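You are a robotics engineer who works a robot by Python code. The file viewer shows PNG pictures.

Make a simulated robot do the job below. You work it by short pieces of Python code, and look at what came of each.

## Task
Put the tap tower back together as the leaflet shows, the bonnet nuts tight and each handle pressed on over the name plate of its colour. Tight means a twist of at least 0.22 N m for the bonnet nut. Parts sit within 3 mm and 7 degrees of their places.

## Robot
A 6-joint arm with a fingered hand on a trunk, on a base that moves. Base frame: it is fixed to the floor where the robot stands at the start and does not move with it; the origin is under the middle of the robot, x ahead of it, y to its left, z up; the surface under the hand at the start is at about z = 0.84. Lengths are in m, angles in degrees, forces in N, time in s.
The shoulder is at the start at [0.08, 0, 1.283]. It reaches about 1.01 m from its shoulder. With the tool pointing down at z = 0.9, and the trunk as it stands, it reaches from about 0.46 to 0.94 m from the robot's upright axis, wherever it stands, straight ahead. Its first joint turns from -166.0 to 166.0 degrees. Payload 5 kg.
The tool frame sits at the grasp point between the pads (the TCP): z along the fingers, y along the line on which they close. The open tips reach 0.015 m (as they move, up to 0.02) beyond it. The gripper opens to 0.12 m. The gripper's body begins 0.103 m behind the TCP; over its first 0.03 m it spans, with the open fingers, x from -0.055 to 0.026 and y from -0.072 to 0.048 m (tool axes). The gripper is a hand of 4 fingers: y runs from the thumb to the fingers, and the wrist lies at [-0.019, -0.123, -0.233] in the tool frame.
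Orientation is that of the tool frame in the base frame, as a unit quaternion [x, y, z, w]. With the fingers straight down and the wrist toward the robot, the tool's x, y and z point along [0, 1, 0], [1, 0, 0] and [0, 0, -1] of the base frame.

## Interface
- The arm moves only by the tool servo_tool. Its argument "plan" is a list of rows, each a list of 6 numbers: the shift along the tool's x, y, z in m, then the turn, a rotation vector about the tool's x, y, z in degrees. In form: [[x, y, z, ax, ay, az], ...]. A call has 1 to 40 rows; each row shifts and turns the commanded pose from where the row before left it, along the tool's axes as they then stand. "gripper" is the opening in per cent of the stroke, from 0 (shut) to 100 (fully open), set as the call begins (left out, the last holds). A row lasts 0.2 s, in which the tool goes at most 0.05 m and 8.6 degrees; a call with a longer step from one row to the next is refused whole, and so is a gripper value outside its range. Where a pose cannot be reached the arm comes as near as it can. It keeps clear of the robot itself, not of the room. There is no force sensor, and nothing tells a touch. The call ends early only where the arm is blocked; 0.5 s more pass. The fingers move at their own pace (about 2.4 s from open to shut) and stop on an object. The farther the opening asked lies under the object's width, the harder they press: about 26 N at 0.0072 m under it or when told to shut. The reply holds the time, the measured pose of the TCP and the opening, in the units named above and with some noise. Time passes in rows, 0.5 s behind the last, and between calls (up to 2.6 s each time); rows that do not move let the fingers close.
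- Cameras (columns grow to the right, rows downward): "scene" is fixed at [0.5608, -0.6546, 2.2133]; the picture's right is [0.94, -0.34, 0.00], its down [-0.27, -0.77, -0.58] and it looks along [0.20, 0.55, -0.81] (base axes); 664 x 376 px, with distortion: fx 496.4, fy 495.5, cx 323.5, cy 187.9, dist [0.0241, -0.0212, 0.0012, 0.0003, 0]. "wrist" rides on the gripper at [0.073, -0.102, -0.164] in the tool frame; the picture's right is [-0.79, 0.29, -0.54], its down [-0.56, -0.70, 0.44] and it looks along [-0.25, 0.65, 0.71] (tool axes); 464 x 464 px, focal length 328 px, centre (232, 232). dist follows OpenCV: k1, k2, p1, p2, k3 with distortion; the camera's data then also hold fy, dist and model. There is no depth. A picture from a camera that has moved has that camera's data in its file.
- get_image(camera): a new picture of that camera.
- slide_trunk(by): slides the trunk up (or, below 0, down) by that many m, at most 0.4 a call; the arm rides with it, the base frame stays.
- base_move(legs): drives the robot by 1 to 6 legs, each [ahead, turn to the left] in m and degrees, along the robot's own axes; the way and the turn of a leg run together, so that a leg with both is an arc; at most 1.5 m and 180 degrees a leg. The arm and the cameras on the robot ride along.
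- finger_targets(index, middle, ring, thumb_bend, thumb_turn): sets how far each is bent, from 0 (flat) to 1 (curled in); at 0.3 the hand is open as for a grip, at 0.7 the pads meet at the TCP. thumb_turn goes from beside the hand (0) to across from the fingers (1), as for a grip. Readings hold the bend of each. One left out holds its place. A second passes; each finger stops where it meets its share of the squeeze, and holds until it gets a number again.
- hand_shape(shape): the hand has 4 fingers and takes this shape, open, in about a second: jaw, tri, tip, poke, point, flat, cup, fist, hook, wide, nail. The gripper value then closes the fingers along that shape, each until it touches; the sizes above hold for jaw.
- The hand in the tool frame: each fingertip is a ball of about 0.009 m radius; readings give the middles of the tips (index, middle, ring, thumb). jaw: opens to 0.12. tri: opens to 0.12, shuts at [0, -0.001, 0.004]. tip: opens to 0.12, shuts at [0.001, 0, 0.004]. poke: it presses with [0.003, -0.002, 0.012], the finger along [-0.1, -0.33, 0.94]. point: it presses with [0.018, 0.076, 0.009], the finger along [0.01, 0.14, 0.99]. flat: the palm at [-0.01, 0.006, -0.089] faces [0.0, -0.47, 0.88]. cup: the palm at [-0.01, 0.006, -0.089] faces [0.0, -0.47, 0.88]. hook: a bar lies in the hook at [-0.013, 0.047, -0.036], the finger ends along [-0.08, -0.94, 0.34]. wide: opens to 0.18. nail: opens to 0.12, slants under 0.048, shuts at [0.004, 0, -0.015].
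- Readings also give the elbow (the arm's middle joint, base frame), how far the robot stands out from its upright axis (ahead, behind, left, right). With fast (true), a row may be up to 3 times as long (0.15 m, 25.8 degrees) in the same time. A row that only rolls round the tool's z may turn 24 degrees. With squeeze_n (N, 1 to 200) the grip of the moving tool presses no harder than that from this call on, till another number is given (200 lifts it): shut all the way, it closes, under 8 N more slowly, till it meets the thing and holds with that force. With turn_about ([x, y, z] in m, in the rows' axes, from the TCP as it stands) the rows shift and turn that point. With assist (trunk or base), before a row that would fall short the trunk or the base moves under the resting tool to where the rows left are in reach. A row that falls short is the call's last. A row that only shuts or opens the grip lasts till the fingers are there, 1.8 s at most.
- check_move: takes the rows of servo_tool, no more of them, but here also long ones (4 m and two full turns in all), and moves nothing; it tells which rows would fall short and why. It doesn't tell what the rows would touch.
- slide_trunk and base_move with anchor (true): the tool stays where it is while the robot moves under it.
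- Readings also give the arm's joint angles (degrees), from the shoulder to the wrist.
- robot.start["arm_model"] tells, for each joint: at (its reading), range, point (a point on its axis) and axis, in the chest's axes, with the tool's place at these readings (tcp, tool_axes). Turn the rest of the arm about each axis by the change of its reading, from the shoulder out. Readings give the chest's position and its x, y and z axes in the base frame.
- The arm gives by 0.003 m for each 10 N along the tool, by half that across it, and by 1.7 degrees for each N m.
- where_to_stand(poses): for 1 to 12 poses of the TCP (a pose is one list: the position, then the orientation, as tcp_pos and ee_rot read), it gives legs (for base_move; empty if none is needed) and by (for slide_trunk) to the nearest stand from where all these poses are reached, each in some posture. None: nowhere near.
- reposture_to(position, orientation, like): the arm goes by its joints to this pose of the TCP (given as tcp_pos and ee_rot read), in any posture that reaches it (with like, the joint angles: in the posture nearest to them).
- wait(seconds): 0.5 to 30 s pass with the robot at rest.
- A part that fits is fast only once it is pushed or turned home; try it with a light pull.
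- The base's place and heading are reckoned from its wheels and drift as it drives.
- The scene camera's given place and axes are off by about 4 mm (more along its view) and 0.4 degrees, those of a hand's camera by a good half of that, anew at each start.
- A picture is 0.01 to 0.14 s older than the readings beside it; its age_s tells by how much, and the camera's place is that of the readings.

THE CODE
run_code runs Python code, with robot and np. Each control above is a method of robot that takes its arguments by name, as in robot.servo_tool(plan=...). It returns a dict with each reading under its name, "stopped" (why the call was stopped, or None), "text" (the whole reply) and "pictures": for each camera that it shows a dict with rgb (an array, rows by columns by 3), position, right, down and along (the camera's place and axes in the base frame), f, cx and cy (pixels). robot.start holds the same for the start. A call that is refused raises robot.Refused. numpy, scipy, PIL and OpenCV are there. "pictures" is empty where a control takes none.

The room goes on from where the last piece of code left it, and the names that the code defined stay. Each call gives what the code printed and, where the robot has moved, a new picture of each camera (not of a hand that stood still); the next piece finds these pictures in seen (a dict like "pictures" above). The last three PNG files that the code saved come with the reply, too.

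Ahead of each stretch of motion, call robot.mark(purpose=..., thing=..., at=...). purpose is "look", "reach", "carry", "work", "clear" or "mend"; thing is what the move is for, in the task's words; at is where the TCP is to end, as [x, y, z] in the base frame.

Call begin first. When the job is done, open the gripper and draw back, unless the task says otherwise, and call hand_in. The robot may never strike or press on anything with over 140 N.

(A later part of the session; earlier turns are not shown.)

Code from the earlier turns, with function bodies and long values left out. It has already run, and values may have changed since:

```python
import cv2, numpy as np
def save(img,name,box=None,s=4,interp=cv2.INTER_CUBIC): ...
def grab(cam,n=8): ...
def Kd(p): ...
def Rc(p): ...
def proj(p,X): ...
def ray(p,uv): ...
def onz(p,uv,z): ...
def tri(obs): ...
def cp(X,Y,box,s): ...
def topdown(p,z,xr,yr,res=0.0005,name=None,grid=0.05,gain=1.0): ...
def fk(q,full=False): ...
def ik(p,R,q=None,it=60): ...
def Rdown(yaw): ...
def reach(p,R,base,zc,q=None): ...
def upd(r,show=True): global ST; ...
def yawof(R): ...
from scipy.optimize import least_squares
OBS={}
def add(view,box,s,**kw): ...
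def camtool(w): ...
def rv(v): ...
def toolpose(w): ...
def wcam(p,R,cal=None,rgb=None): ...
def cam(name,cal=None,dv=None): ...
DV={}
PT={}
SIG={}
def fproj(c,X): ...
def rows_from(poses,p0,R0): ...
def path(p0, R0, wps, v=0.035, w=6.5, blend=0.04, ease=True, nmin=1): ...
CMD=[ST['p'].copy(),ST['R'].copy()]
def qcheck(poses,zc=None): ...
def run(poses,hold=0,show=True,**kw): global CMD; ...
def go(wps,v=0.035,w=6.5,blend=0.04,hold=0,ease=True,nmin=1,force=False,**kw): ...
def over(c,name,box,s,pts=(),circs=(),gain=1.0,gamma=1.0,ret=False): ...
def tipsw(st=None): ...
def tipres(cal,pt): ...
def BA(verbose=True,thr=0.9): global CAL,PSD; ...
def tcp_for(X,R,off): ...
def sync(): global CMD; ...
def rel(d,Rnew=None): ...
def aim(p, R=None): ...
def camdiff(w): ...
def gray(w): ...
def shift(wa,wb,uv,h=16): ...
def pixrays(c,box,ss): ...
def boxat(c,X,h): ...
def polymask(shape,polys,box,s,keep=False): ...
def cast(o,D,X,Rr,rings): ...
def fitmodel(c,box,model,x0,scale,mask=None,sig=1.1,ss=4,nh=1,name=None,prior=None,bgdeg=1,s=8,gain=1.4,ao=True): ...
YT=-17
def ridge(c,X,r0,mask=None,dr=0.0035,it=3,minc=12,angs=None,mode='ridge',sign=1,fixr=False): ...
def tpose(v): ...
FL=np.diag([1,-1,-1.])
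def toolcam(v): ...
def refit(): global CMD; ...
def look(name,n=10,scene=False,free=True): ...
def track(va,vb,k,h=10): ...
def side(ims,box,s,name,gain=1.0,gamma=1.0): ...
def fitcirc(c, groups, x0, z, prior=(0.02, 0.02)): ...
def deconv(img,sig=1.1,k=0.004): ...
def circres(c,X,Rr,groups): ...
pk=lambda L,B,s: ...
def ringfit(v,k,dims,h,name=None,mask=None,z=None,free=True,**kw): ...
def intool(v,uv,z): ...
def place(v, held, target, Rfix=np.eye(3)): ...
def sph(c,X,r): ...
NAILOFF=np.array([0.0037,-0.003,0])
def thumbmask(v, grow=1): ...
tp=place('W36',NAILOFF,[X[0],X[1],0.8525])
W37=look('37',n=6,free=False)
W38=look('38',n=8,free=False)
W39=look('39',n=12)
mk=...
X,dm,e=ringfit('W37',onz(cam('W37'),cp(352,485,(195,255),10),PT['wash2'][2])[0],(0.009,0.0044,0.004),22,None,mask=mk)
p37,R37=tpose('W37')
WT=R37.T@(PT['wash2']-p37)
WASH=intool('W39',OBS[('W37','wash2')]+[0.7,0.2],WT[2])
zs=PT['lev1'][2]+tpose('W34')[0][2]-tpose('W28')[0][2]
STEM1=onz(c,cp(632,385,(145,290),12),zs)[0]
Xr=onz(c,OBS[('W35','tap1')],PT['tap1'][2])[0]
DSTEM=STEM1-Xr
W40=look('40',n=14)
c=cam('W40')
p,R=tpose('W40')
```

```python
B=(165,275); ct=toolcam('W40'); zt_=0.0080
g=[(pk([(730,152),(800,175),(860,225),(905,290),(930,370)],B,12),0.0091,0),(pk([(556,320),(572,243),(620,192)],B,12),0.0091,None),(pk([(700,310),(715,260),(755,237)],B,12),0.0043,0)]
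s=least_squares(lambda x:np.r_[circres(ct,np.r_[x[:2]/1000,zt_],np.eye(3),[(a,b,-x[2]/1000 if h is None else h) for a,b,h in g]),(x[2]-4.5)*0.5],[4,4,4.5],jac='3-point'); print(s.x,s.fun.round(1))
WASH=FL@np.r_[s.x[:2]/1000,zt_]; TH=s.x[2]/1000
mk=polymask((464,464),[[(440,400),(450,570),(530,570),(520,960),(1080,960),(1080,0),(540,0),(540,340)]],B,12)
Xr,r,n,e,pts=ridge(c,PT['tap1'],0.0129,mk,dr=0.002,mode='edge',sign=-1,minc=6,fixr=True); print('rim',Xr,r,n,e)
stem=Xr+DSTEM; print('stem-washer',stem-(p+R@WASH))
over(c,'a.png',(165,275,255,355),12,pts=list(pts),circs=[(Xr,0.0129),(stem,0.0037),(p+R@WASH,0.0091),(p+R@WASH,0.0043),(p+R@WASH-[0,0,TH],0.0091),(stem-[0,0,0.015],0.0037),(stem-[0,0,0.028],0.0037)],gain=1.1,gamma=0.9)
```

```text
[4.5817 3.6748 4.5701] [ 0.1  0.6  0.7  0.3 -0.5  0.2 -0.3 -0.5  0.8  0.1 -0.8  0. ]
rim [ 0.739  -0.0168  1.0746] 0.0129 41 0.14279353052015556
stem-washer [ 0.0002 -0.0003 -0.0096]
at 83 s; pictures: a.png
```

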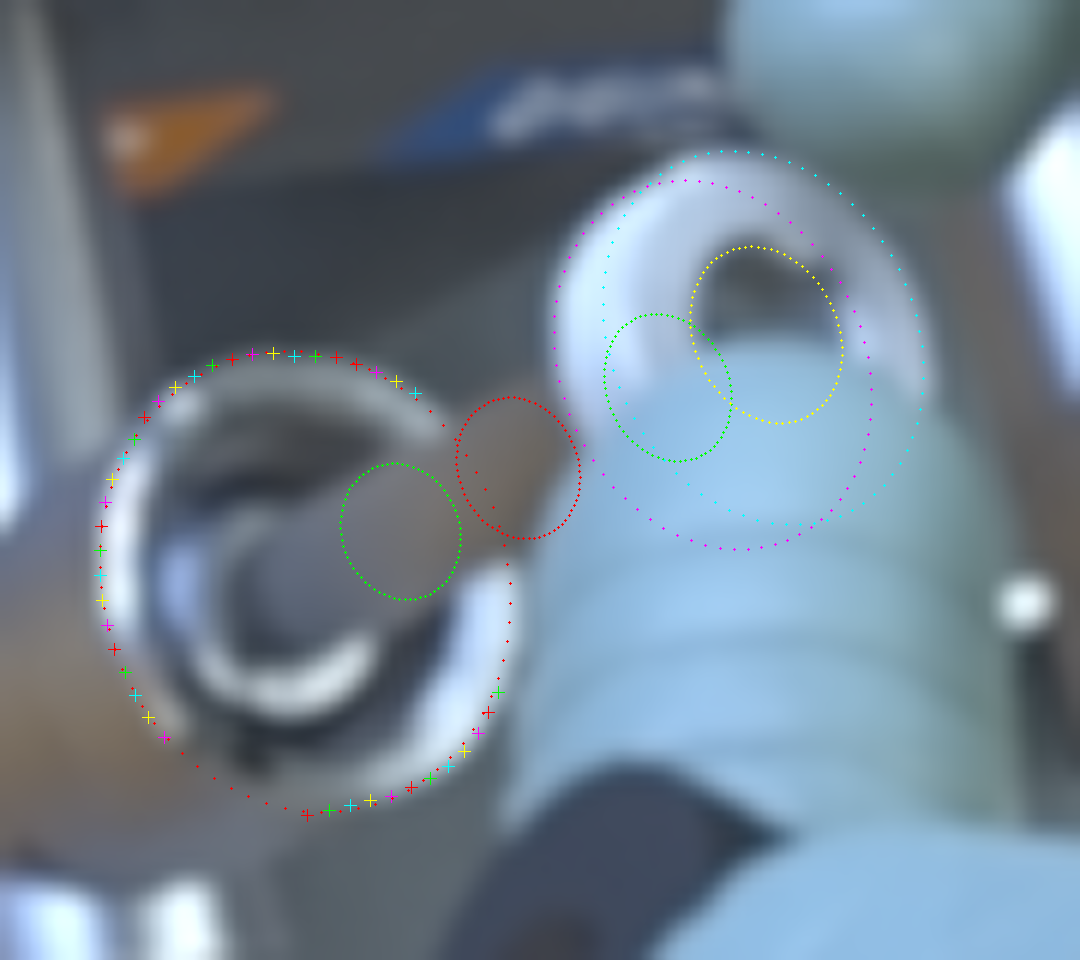

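```python
go([rel([0.0002,-0.0003,-0.003]),rel([0.0002,-0.0003,-0.009])],v=0.002,ease=False,blend=0.001); print(ST['fingertips'])
W41=look('41',n=12,free=False); c=cam('W41'); p,R=tpose('W41')
side([W40['rgb'],W41['rgb']],(180,275,255,345),11,'a.png',gain=1.1,gamma=0.9)
print('stem-washer',stem-(p+R@WASH))
```

```text
t 84.3 stop None tcp [ 0.7412 -0.0227  1.105 ] yaw -17.2 z [ 0.0008 -0.0044 -1.    ] w 0.0085 q [61.2, 19.0, 0.0, 119.2, 3.0, -101.1, -3.5] zc 1.483
  rows 5 meas-cmd mm [-0.2 -0.6 -1.3] deg [-0.26 -0.03 -0.15] tips [0.0052, 0.0119, -0.0141] [0.0026, -0.0173, -0.0157]
[[0.0052, 0.0119, -0.0141], [-0.0115, -0.003, -0.0643], [-0.033, -0.0073, -0.0735], [0.0026, -0.0173, -0.0157]]
  look 41 fused-cmd [-0.2 -0.3 -1.1] cam-tcp [0.1 0.7 0.4]
stem-washer [-0.0003 -0.     -0.    ]
at 84 s; pictures: scene, wrist, a.png
```

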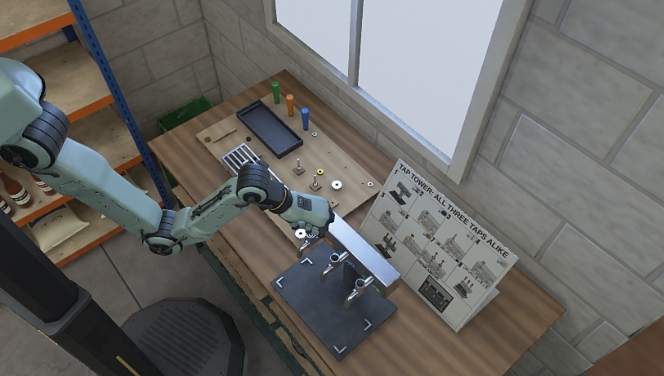

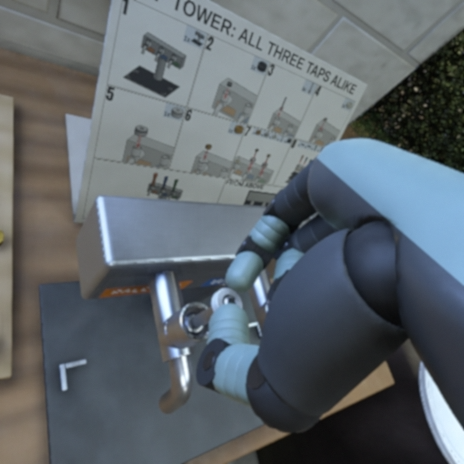

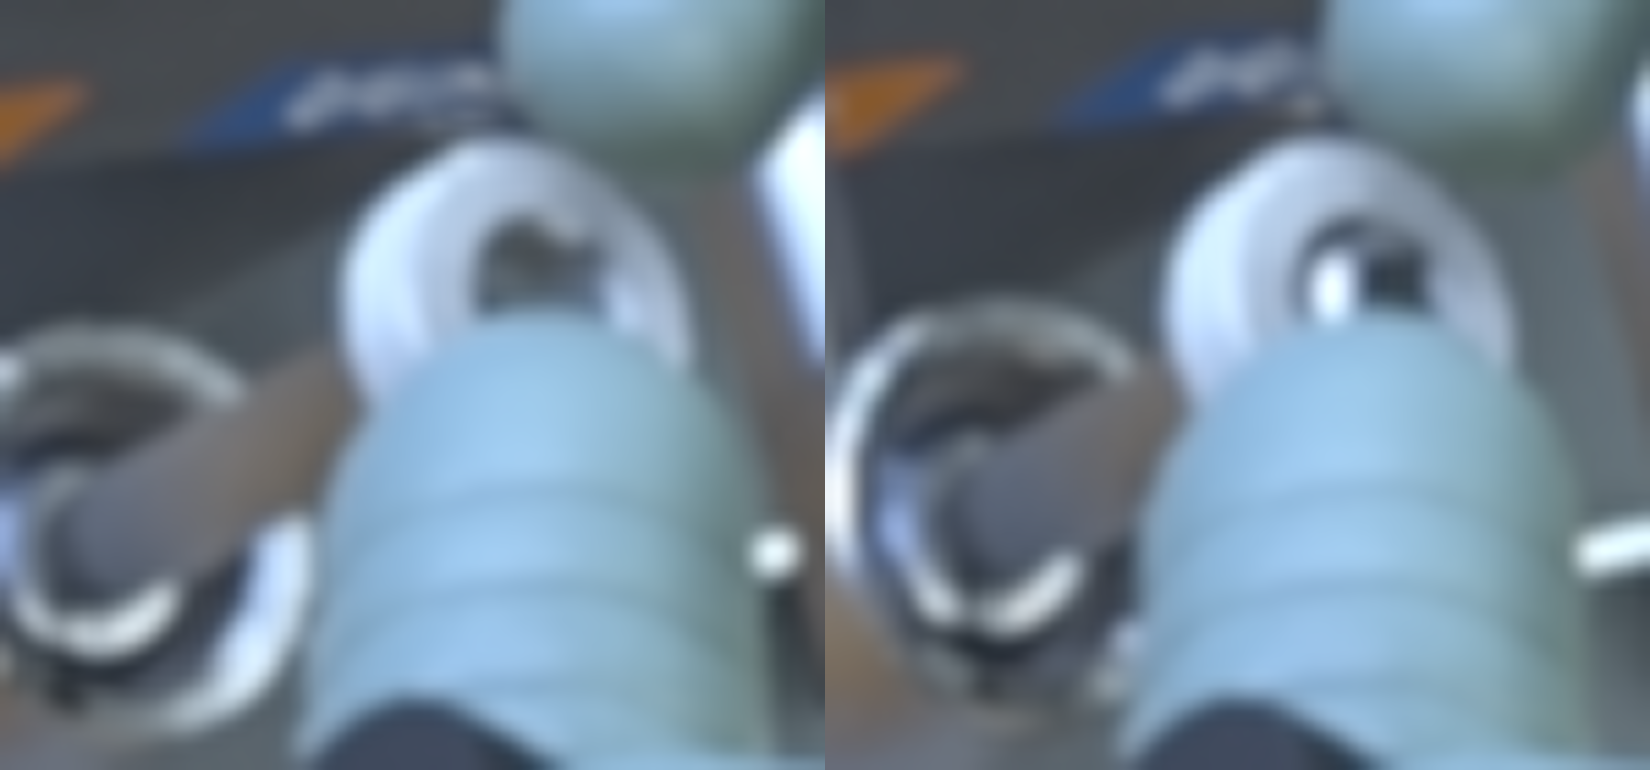

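```python
go([rel([0,0,-0.0325])],v=0.006); print(ST['fingertips'])
W42=look('42',n=8,free=False)
robot.mark(purpose='clear',thing='white washer on the orange tap',at=[0.74,-0.02,1.15])
run([],hold=1,gripper=22)
go([rel([0,0,0.075])],v=0.02,hold=1)
W43=look('43',n=14,scene=True); c=cam('W43')
side([W42['rgb']],(195,270,265,340),10,'b.png',gain=1.1,gamma=0.9)
over(c,'a.png',(145,295,225,370),13,circs=[(PT['tap1'],0.0129),(PT['tap1']+DSTEM,0.004),(PT['tap1']+[0,0,0.001],0.0091)],gain=1.0,gamma=0.9)
```

```text
t 86.2 stop None tcp [ 0.7423 -0.0224  1.0735] yaw -17.2 z [ 0.0036 -0.0048 -1.    ] w 0.0085 q [61.3, 16.1, 0.0, 116.9, 3.0, -95.9, -3.8] zc 1.483
  rows 8 meas-cmd mm [ 0.9 -0.3 -0.3] deg [-0.28 -0.19 -0.15] tips [0.0052, 0.0119, -0.0141] [0.0026, -0.0173, -0.0157]
[[0.0052, 0.0119, -0.0141], [-0.0115, -0.003, -0.0643], [-0.033, -0.0073, -0.0735], [0.0026, -0.0173, -0.0157]]
  look 42 fused-cmd [ 1.   0.  -0.4] cam-tcp [ 0.3  0.7 -0.2]
t 87.7 stop None tcp [ 0.7424 -0.0224  1.0735] yaw -17.2 z [ 0.0036 -0.0048 -1.    ] w 0.0272 q [61.3, 16.1, 0.0, 116.9, 2.9, -95.9, -3.8] zc 1.483
  rows 1 meas-cmd mm [ 1.  -0.3 -0.3] deg [-0.28 -0.19 -0.15] tips [0.004, 0.023, -0.0148] [0.0029, -0.024, -0.0155]
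t 89.3 stop None tcp [ 0.7426 -0.0226  1.1484] yaw -17.2 z [ 0.0036 -0.0048 -1.    ] w 0.0273 q [61.2, 23.6, 0.0, 121.3, 3.0, -107.7, -3.1] zc 1.483
  rows 7 meas-cmd mm [ 1.2 -0.5 -0.4] deg [-0.28 -0.19 -0.15] tips [0.004, 0.023, -0.0148] [0.0032, -0.0234, -0.0165]
  look 43 fused-cmd [ 0.7 -0.1 -0.1] cam-tcp [0.7 0.7 0.3]
at 89 s; pictures: scene, wrist, b.png, a.png
```

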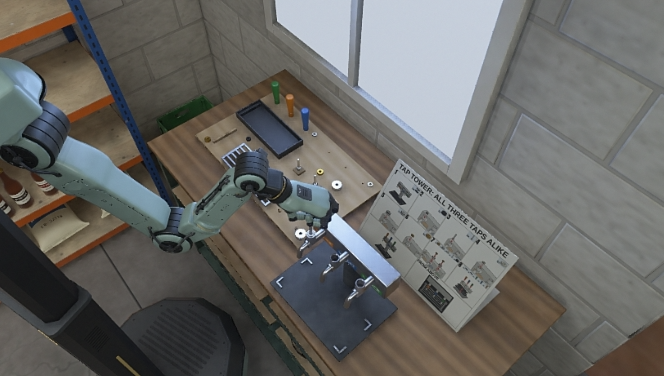

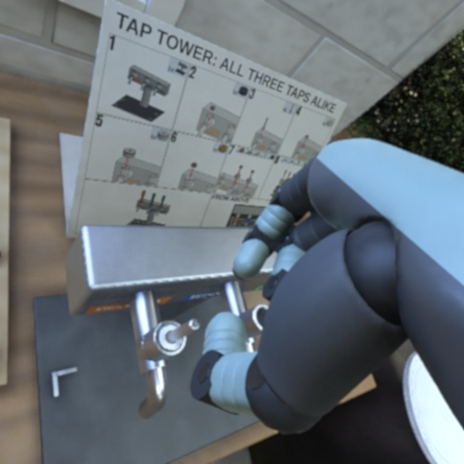

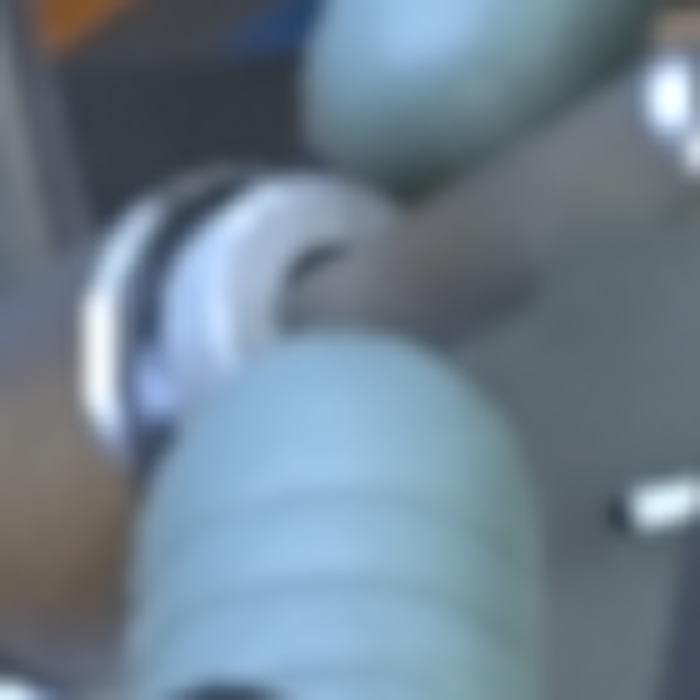

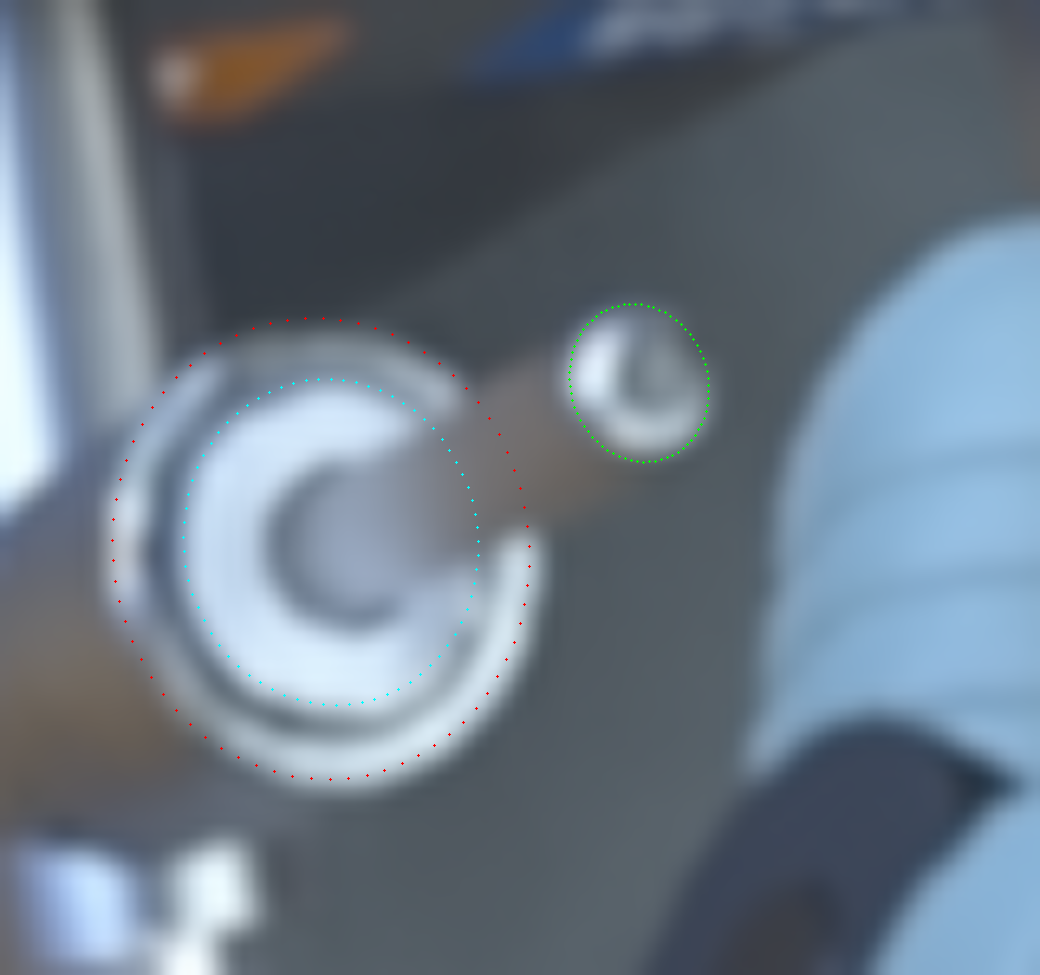

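```python
cpn=np.array(ST['chest position']); ca=np.array(ST['chest axes']); BASE=(cpn[0],cpn[1],np.degrees(np.arctan2(ca[0,1],ca[0,0])))
def yawrange(X,zc,y0,mmin=4):
    out=[]
    for sg in (1,-1):
        q=None; y=y0
        while abs(y-y0)<200:
            m,q=reach(np.array(X),Rdown(y),BASE,zc,q)
            if m<mmin: break
            y+=sg*5
        out.append(y-sg*5)
    return out
TAP2=PT['tap2'].copy(); TAP3=2*TAP2-PT['tap1']
for nm,X,y0 in(('tap1',PT['tap1'],-17),('tap2',TAP2,-25),('tap3',TAP3,-30)):
    print(nm,[(zc,yawrange([X[0],X[1],1.082],zc,y0),yawrange([X[0],X[1],1.14],zc,y0)) for zc in(1.483,1.52,1.555)])
YN=2; R=Rdown(YN); p=tcp_for([*PT['nutB'][:2],0.905],R,[0,0,0])
robot.mark(purpose='reach',thing='bonnet nut for the orange tap',at=[float(p[0]),float(p[1]),0.872])
r=upd(robot.hand_shape(shape='tri'))
go([((0.77,0.15,1.13),Rdown(-6)),((p[0],p[1],0.99),R),(p,R)],v=0.04,blend=0.07,hold=1,gripper=40,squeeze_n=200); print(ST['fingertips'])
W44=look('44',n=12); c=cam('W44'); p,R=tpose('W44')
over(c,'a.png',(100,200,330,430),5,pts=[PT[k] for k in('nutB','sealC','brassT')],gain=1.2)
```

```text
tap1 [(1.483, [38, -72], [18, -47]), (1.52, [53, -82], [33, -67]), (1.555, [58, -92], [43, -77])]
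tap2 [(1.483, [50, -95], [35, -75]), (1.52, [60, -100], [45, -85]), (1.555, [75, -110], [55, -95])]
tap3 [(1.483, [70, -120], [75, -105]), (1.52, [65, -145], [70, -115]), (1.555, [60, -140], [65, -125])]
t 90.2 stop None tcp [ 0.7426 -0.0224  1.1479] yaw -17.2 z [ 0.0036 -0.0048 -1.    ] w 0.1087 q [61.2, 23.6, 0.0, 121.3, 3.0, -107.7, -3.1] zc 1.483
t 93.3 stop None tcp [0.7954 0.2004 0.9041] yaw 1.9 z [-0.0043  0.0013 -1.    ] w 0.0483 q [36.6, 10.5, 0.0, 94.2, -0.3, -67.8, 0.5] zc 1.483
  rows 14 meas-cmd mm [-0.2  0.9 -0.9] deg [ 0.08  0.24 -0.06] tips [0.0113, 0.0336, 0.0045] [-0.0001, -0.0345, 0.0036]
[[0.0113, 0.0336, 0.0045], [-0.011, 0.0332, 0.0035], [-0.0331, -0.0086, -0.0646], [-0.0001, -0.0345, 0.0036]]
  look 44 fused-cmd [ 0.3  0.5 -0.3] cam-tcp [1.5 0.4 0.6]
at 93 s; pictures: scene, wrist, a.png
```

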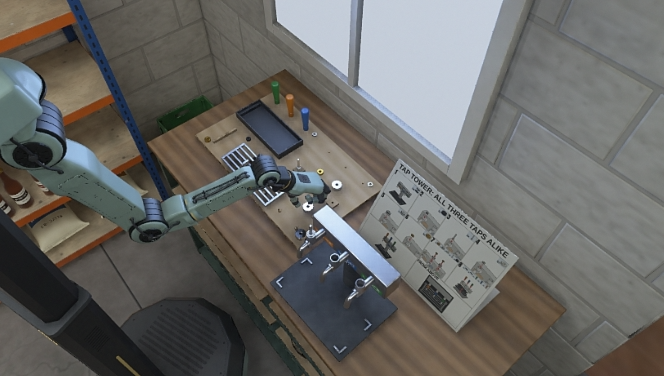

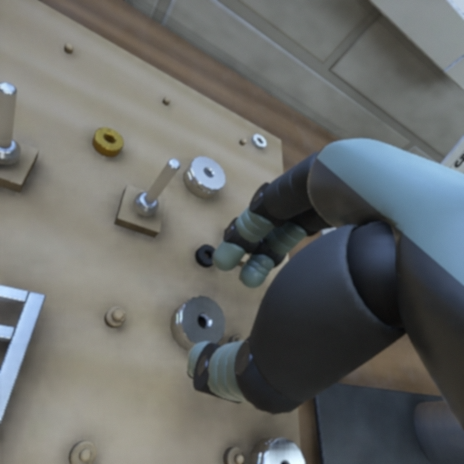

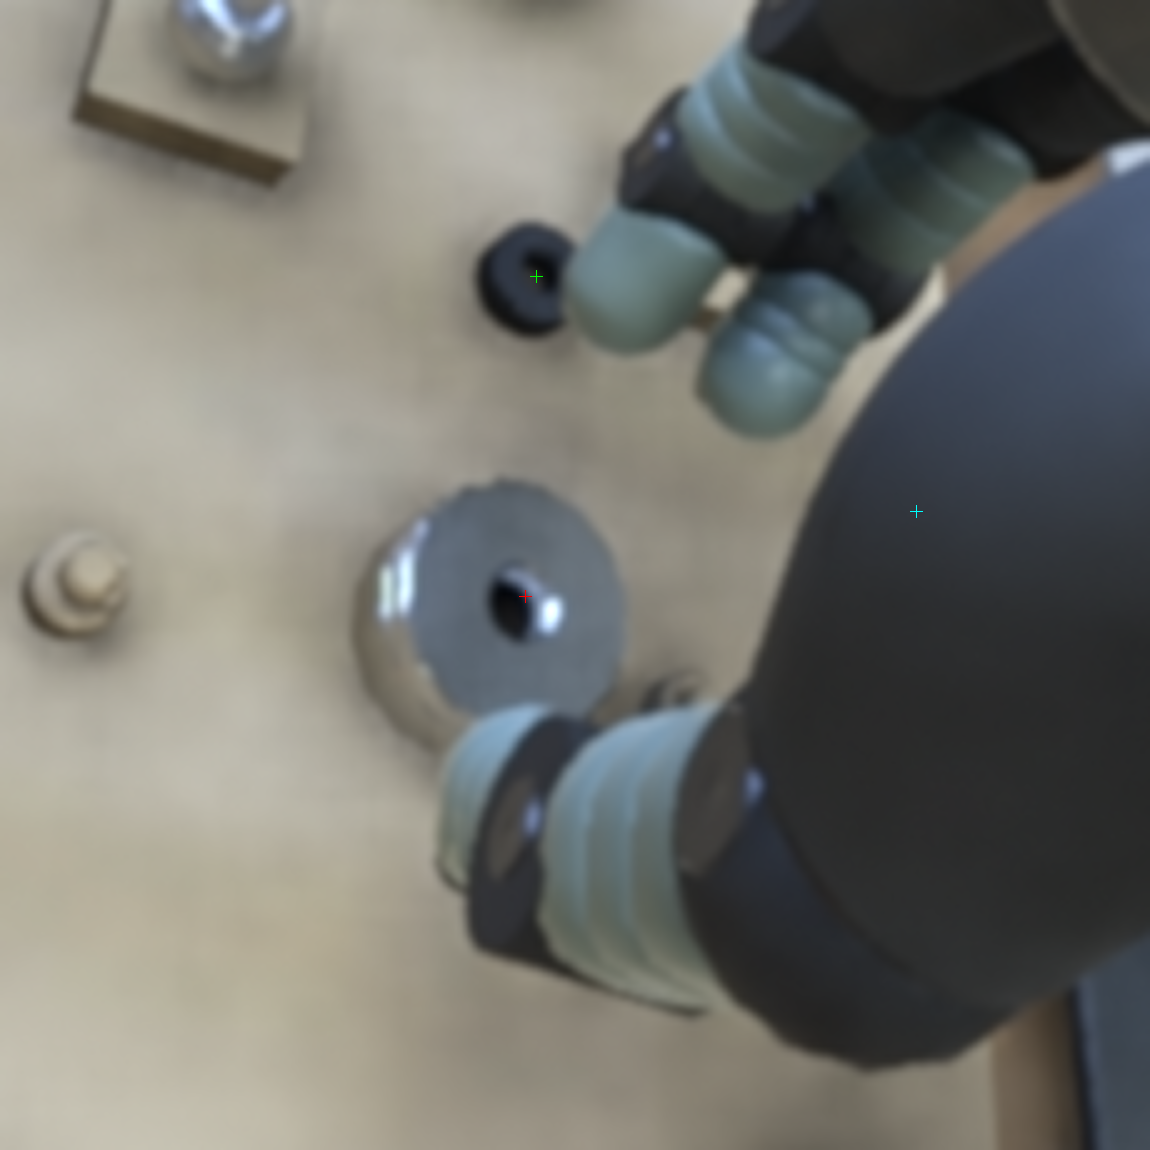

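```python
B=(100,200)
ed=pk([(505,480),(560,497),(605,545),(625,610),(612,680),(440,680),(412,600),(425,530)],B,5)
zt=PT['nutB'][2]
s=least_squares(lambda x:circres(c,np.r_[x[:2]/1000,zt],np.eye(3),[(ed,x[2]/1000,0)]),[796,199,17.2],jac='3-point'); print(s.x,s.fun.round(1),PT['nutB'])
X=np.r_[s.x[:2]/1000,zt]; OBS[('W44','nutB')]=fproj(c,X)[0]
add('W44',(0,0),1,lev2=(174,164.5),lev3=(7.5,89))
OBS.pop(('W44','lev3')); OBS.pop(('W44','lev2'))
tp=place('W44',np.array([0,0,0]),[X[0],X[1],0.872]); 
go([(np.r_[tp[0][:2],0.888],tp[1]),tp],v=0.01,blend=0.005)
W45=look('45',n=6,free=False)
run([],hold=1,gripper=0,squeeze_n=12); print(ST['fingertips'])
W46=look('46',n=8,free=False)
side([W45['rgb'],W46['rgb']],(175,240,290,365),7,'a.png',gain=1.3)
```

```text
[794.8756 199.6041  16.3595] [-0.3  0.   0.3  0.2 -0.3 -0.   0.3 -0.1] [0.7956 0.1995 0.8733]
t 94.8 stop None tcp [0.7952 0.1998 0.8717] yaw 1.9 z [-0.0028 -0.     -1.    ] w 0.0483 q [36.6, 9.8, 0.0, 89.5, -0.3, -62.4, 0.5] zc 1.483
  rows 6 meas-cmd mm [ 0.6  0.7 -0.6] deg [-0.01  0.16 -0.05] tips [0.0113, 0.0336, 0.0045] [-0.0001, -0.0345, 0.0036]
  look 45 fused-cmd [ 0.2  1.  -0.4] cam-tcp [-0.8  0.5  0.4]
t 96.3 stop None tcp [0.795  0.1999 0.8715] yaw 1.9 z [-0.0028 -0.     -1.    ] w 0.0291 q [36.6, 9.8, 0.0, 89.5, -0.3, -62.4, 0.5] zc 1.483
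  rows 1 meas-cmd mm [ 0.4  0.8 -0.8] deg [-0.01  0.16 -0.05] tips [0.0109, 0.0203, 0.0048] [0.0008, -0.0238, 0.0035]
[[0.0109, 0.0203, 0.0048], [-0.011, 0.0234, 0.0033], [-0.033, -0.0082, -0.0682], [0.0008, -0.0238, 0.0035]]
  look 46 fused-cmd [ 0.   1.1 -0.5] cam-tcp [-0.7  0.5  0.5]
at 96 s; pictures: scene, wrist, a.png
```

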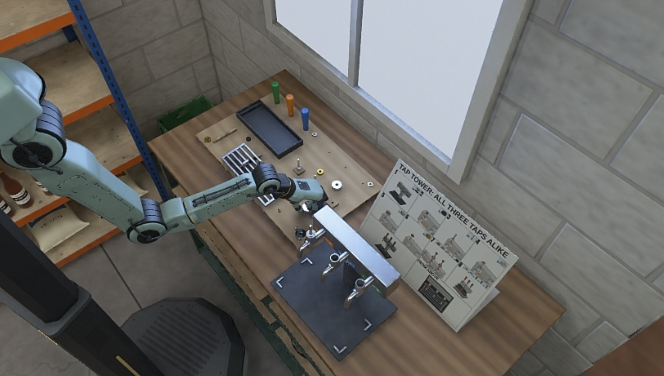

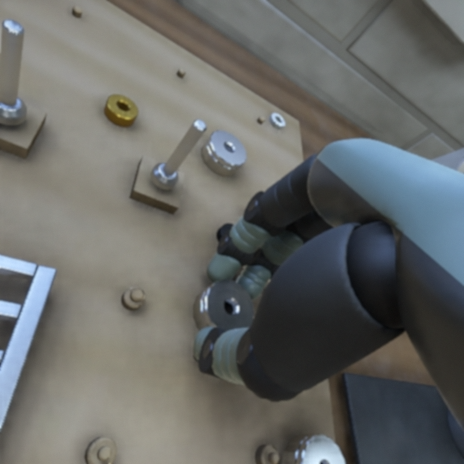

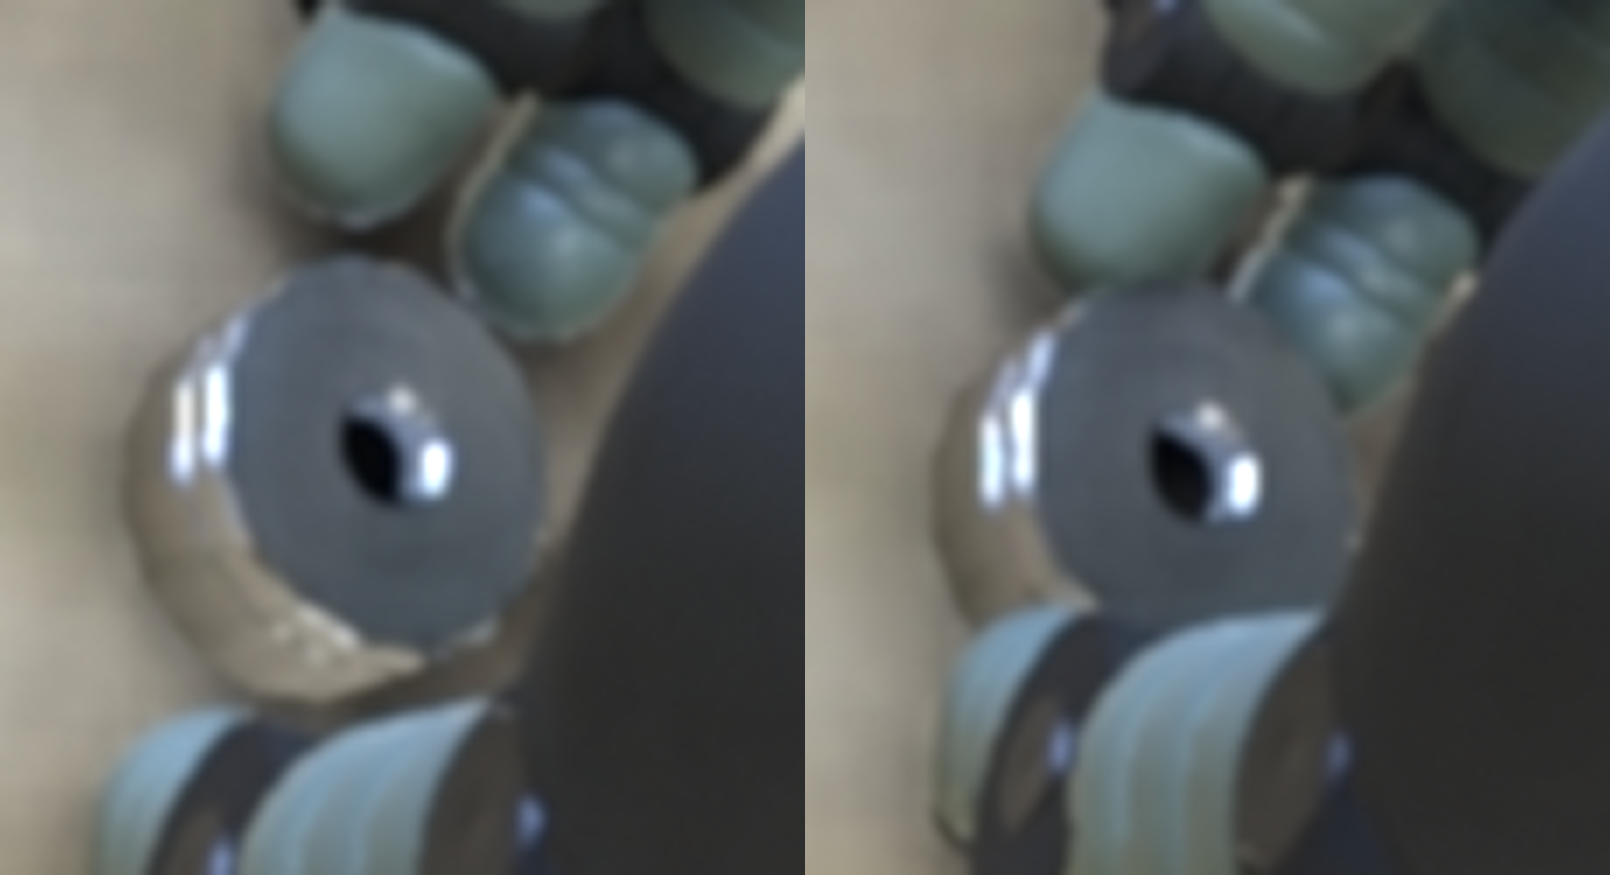

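```python
def trunk(by,**kw):
    z0=ST['chest position'][2]; r=upd(robot.slide_trunk(by=by,**kw))
    if not kw.get('anchor'): CMD[0]=CMD[0]+[0,0,ST['chest position'][2]-z0]
    print('  meas-cmd',(1000*(ST['p']-CMD[0])).round(1)); return r
robot.mark(purpose='carry',thing='bonnet nut for the orange tap',at=[0.7385,-0.017,1.085])
go([rel([0,0,0.03])],v=0.012); print(ST['fingertips'])
W47=look('47',n=8)
print('nut shift',shift(W46,W47,(231,306),12))
if ST['grip_width']>0.02:
    trunk(0.072)
    p46,R46=tpose('W46'); NUT=intool('W47',cp(1204-805,463,(175,240),7),(R46.T@(PT['nutB']-p46))[2]); print(NUT)
    R=Rdown(38); p=tcp_for(PT['tap1']+DSTEM+[0,0,0.016+0.012],R,NUT); print(p)
    go([((0.785,0.18,1.12),Rdown(8)),((0.75,0.05,1.152),Rdown(24)),(p,R)],v=0.035,blend=0.07,hold=2); print(ST['fingertips'])
    W48=look('48',n=14,scene=True); c=cam('W48'); p,R=tpose('W48')
    over(c,'a.png',(145,265,275,375),9,circs=[(PT['tap1'],0.0129),(PT['tap1']+DSTEM,0.004),(p+R@NUT,0.0166),(p+R@NUT,0.0047)],gain=1.2,gamma=0.9)
    cs=cam('S48'); over(cs,'b.png',(290,205,330,246),22,circs=[(PT['tap1'],0.0129),(PT['tap1']+DSTEM,0.004),(p+R@NUT,0.0166)],gain=1.0,gamma=0.9)
```

```text
t 97.7 stop None tcp [0.7959 0.2006 0.9018] yaw 1.8 z [ 0.  0. -1.] w 0.0279 q [36.6, 10.1, 0.0, 94.1, -0.3, -67.3, 0.4] zc 1.483
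  rows 5 meas-cmd mm [ 1.3  1.5 -0.5] deg [-0.   -0.   -0.21] tips [0.0109, 0.02, 0.0045] [0.0008, -0.0238, 0.0035]
[[0.0109, 0.02, 0.0045], [-0.0111, 0.0215, 0.004], [-0.0332, -0.0045, -0.0782], [0.0008, -0.0238, 0.0035]]
  look 47 fused-cmd [ 0.3  0.4 -0.4] cam-tcp [-1.1 -1.3 -0.8]
nut shift (array([0.6151, 0.1675], dtype=float32), 0.6777361661170875)
t 99.1 stop None tcp [0.7958 0.1988 0.9742] yaw 1.8 z [-0.0014 -0.0014 -1.    ] w 0.0279 q [36.7, 10.2, 0.0, 94.1, -0.3, -67.3, 0.4] zc 1.5549
  meas-cmd [ 1.1 -0.3  0.1]
[-0.001  -0.0005 -0.0016]
[ 0.7382 -0.0161  1.1396]
t 102.3 stop None tcp [ 0.7382 -0.0156  1.1396] yaw 37.9 z [ 0.0036 -0.0018 -1.    ] w 0.0267 q [70.6, 25.1, 0.0, 101.3, 36.3, -107.6, -52.5] zc 1.5549
  rows 15 meas-cmd mm [0.  0.5 0. ] deg [-0.1  -0.21 -0.05] tips [0.0109, 0.02, 0.0045] [0.0019, -0.0237, 0.0029]
[[0.0109, 0.02, 0.0045], [-0.0111, 0.0215, 0.004], [-0.0332, -0.0045, -0.0782], [0.0019, -0.0237, 0.0029]]
  look 48 fused-cmd [0.4 0.  0.1] cam-tcp [ 1.8 -1.   0.5]
at 102 s; pictures: scene, wrist, a.png, b.png
```

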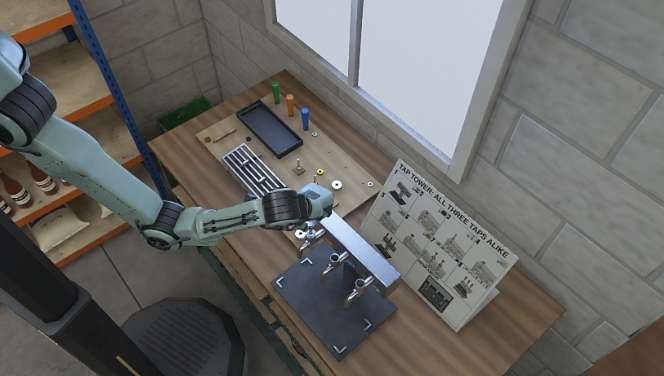

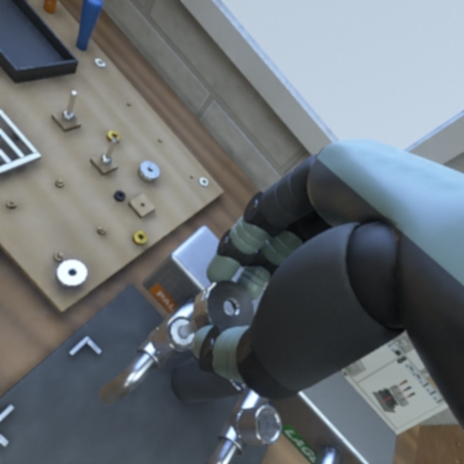

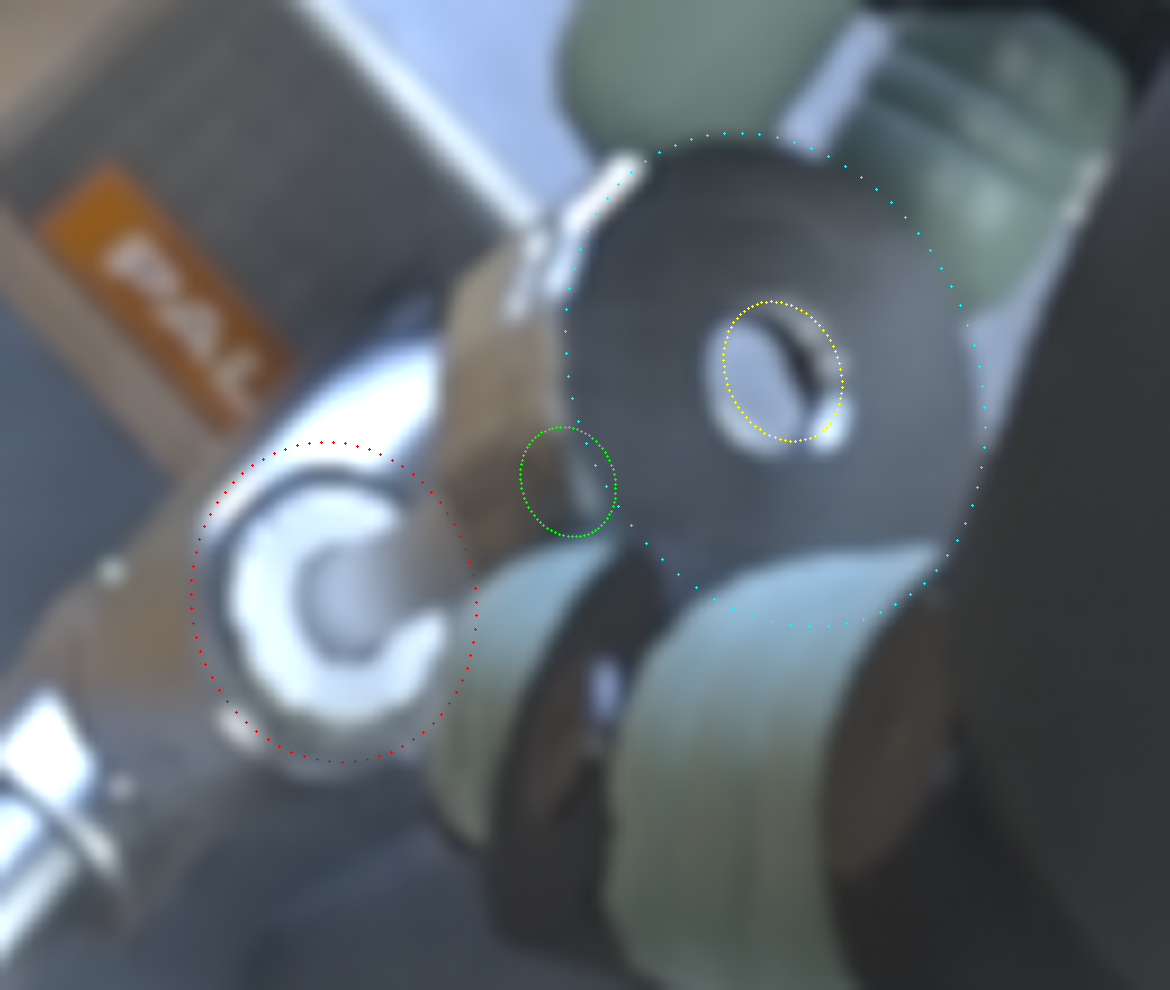

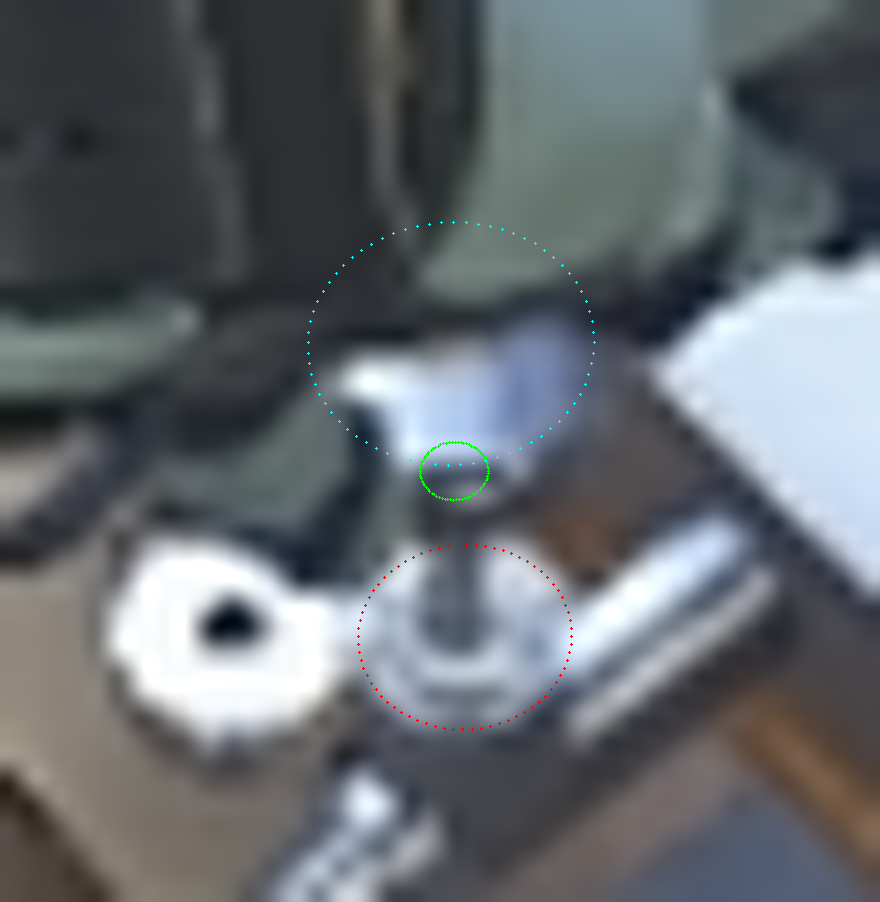

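```python
B=(145,265); ct=toolcam('W48')
top=pk([(650,165),(700,145),(760,145),(830,165),(900,228),(958,310),(978,400),(968,500),(945,545),(570,270),(560,350),(575,440),(605,505)],B,9)
hole=pk([(705,370),(722,318),(770,298),(825,335),(852,410),(830,452),(775,457),(725,430)],B,9)
bot=pk([(500,245),(458,290),(440,370),(440,460)],B,9)
f=lambda x:np.r_[circres(ct,np.r_[x[:2]/1000,0.0016],rv(np.radians([x[2],x[3],0])),[(top,x[4]/1000,0),(hole,x[5]/1000,0),(bot,0.0171,-0.0148)])]
s=least_squares(f,[0,1,0,0,16.6,4.8],jac='3-point'); print(s.x,s.fun.round(1))
NUT=FL@np.r_[s.x[:2]/1000,0.0016]
mk=polymask((464,464),[[(385,480),(385,620),(470,640),(700,640),(700,300),(430,300)]],B,9)
Xw,r,n,e,pts=ridge(c,PT['tap1']+[0,0,0.0005],0.009,mk,dr=0.0015,mode='edge',sign=-1,minc=10); print('washer',Xw,r,n,e)
c43=cam('W43'); mk43=polymask((464,464),[[(400,400),(400,600),(560,600),(720,450),(720,280),(500,300)]],(145,295),13)
Xw43,r,n,e,_=ridge(c43,PT['tap1']+[0,0,0.0005],0.009,mk43,dr=0.0015,mode='edge',sign=-1,minc=10); print('washer43',Xw43,r,n,e)
Xr43=ridge(c43,PT['tap1'],0.0129,mk43,dr=0.002,mode='edge',sign=-1,minc=6)[0]; print('rim43',Xr43,'stem43',onz(c43,cp(640,385,(145,295),13),PT['tap1'][2]+0.0386))
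OBS[('W43','tap1')]=fproj(c43,Xr43)[0]; OBS[('W43','w_t1')]=fproj(c43,Xw43)[0]; OBS[('W48','w_t1')]=fproj(c,Xw)[0]
for k in(('W43','tap1'),('W43','w_t1'),('W48','w_t1')): SIG[k]=0.3
print('stem-nut',Xw+[0,0,0.038]-(p+R@NUT))
over(c,'a.png',(0,30,300,464),3.3,pts=[PT[k] for k in('nutA','nutC','brassT','sealC','wash1','wash3','Lbl','tap2','lev2','brassM')],gain=1.2)
```

```text
[-0.7209  1.4054 -1.191  -1.8887 16.5338  5.6295] [ 0.2  0.2  0.4 -0.1  0.2 -0.7 -0.5 -0.2  0.3 -0.2 -0.1  0.   0.2 -0.   0.1  0.2  0.2 -0.8 -0.5  0.8 -0.1 -0.1 -1.1 -0.4 -0.6]
washer [ 0.7383 -0.0175  1.0751] 0.009426782581850276 45 0.09114274154494274
washer43 [ 0.7381 -0.0173  1.0751] 0.009103337834322293 44 0.10206659223561852
rim43 [ 0.7382 -0.0173  1.0746] stem43 [[ 0.7382 -0.0173  1.1132]]
stem-nut [ 0.0003  0.     -0.0283]
at 102 s; pictures: a.png
```

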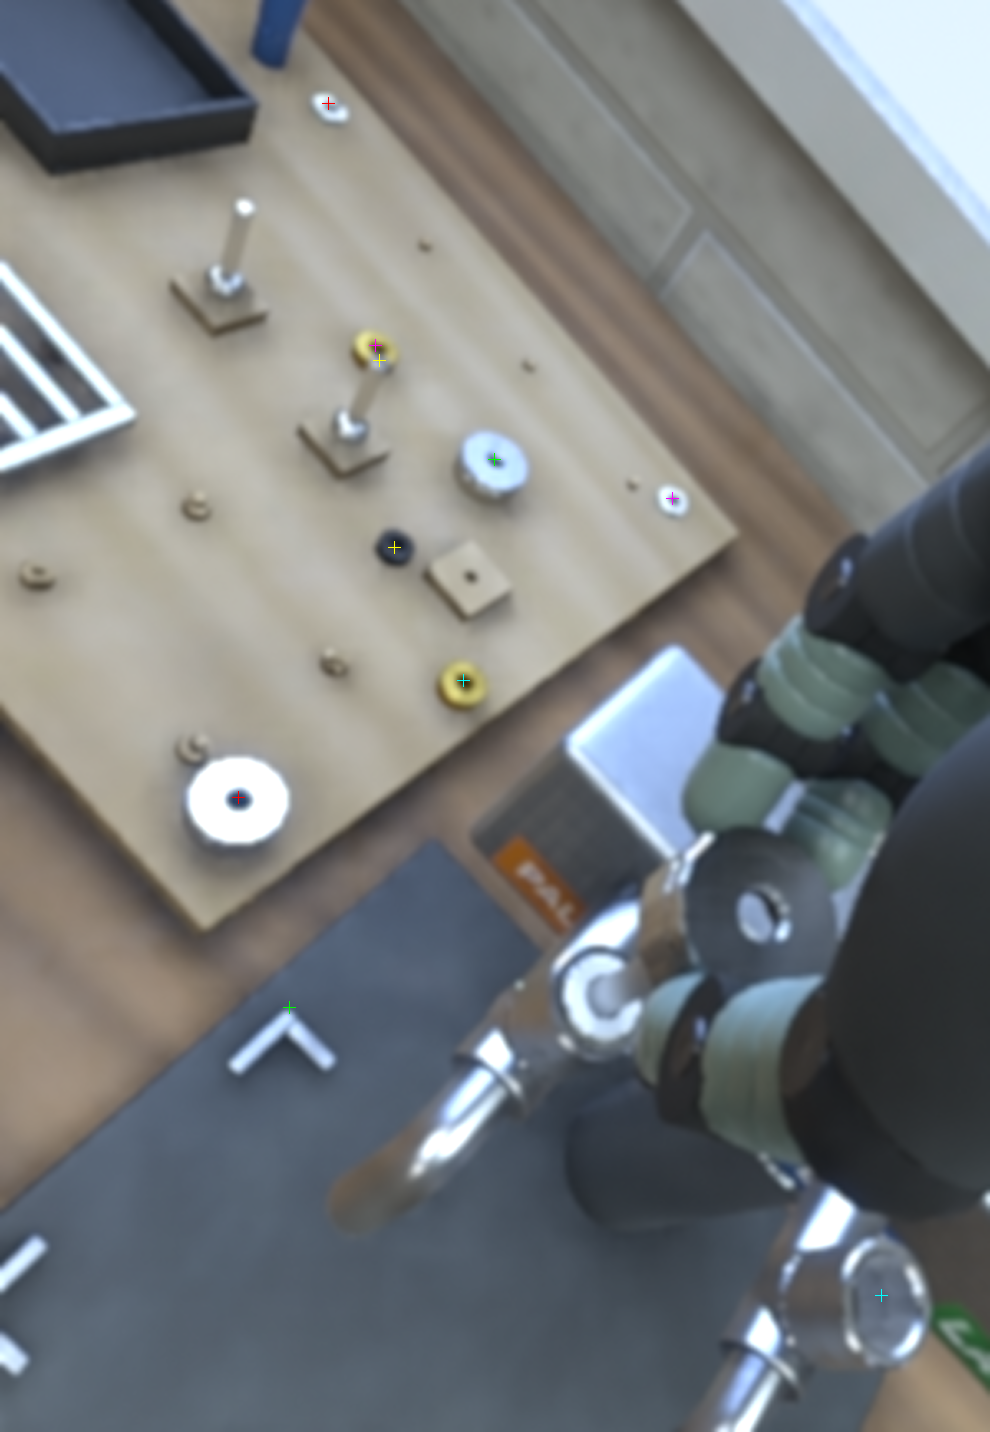

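```python
add('W48',(0,30),3.3,nutA=(238,799),nutC=(495,461),brassT=(463,684),sealC=(395,548),wash1=(673,500),wash3=(331,108),lev3=(245,207),tap2=(884,1300),Lbl=(289,1010),trFR=(47,133),trBR=(257,102),grBR=(137,412))
poses=path(*CMD,[rel([0.0003,0,-0.02])],v=0.008,ease=False); poses+=path(*poses[-1],[rel([0.0003,0,-0.031])],v=0.003,ease=False); poses+=path(*poses[-1],[rel([0.0003,0,-0.049])],v=0.006,ease=False)
run(poses,hold=0); print(ST['fingertips'])
W49=look('49',n=12,scene=True,free=False); c=cam('W49'); p,R=tpose('W49'); print('nut top - rim',p+R@NUT-Xw)
over(c,'a.png',(175,260,285,370),10,circs=[(Xw-[0,0,0.0005],0.0129),(Xw+[0,0,0.038],0.004),(p+R@NUT,0.0166),(p+R@NUT-[0,0,0.015],0.0171)],gain=1.3,gamma=0.9)
```

```text
t 104.8 stop None tcp [ 0.7393 -0.0174  1.0917] yaw 37.9 z [ 0.0036 -0.0018 -1.    ] w 0.0267 q [70.6, 22.0, 0.0, 97.2, 35.1, -101.8, -56.8] zc 1.555
  rows 11 meas-cmd mm [ 0.8 -1.3  1.1] deg [-0.1  -0.21 -0.06] tips [0.0109, 0.02, 0.0045] [0.0019, -0.0237, 0.0029]
[[0.0109, 0.02, 0.0045], [-0.0111, 0.0215, 0.004], [-0.0332, -0.0045, -0.0782], [0.0019, -0.0237, 0.0029]]
  look 49 fused-cmd [ 1.4 -0.8  0.5] cam-tcp [ 1.3  0.9 -1.2]
nut top - rim [ 0.001  -0.0009  0.0176]
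at 105 s; pictures: scene, wrist, a.png
```

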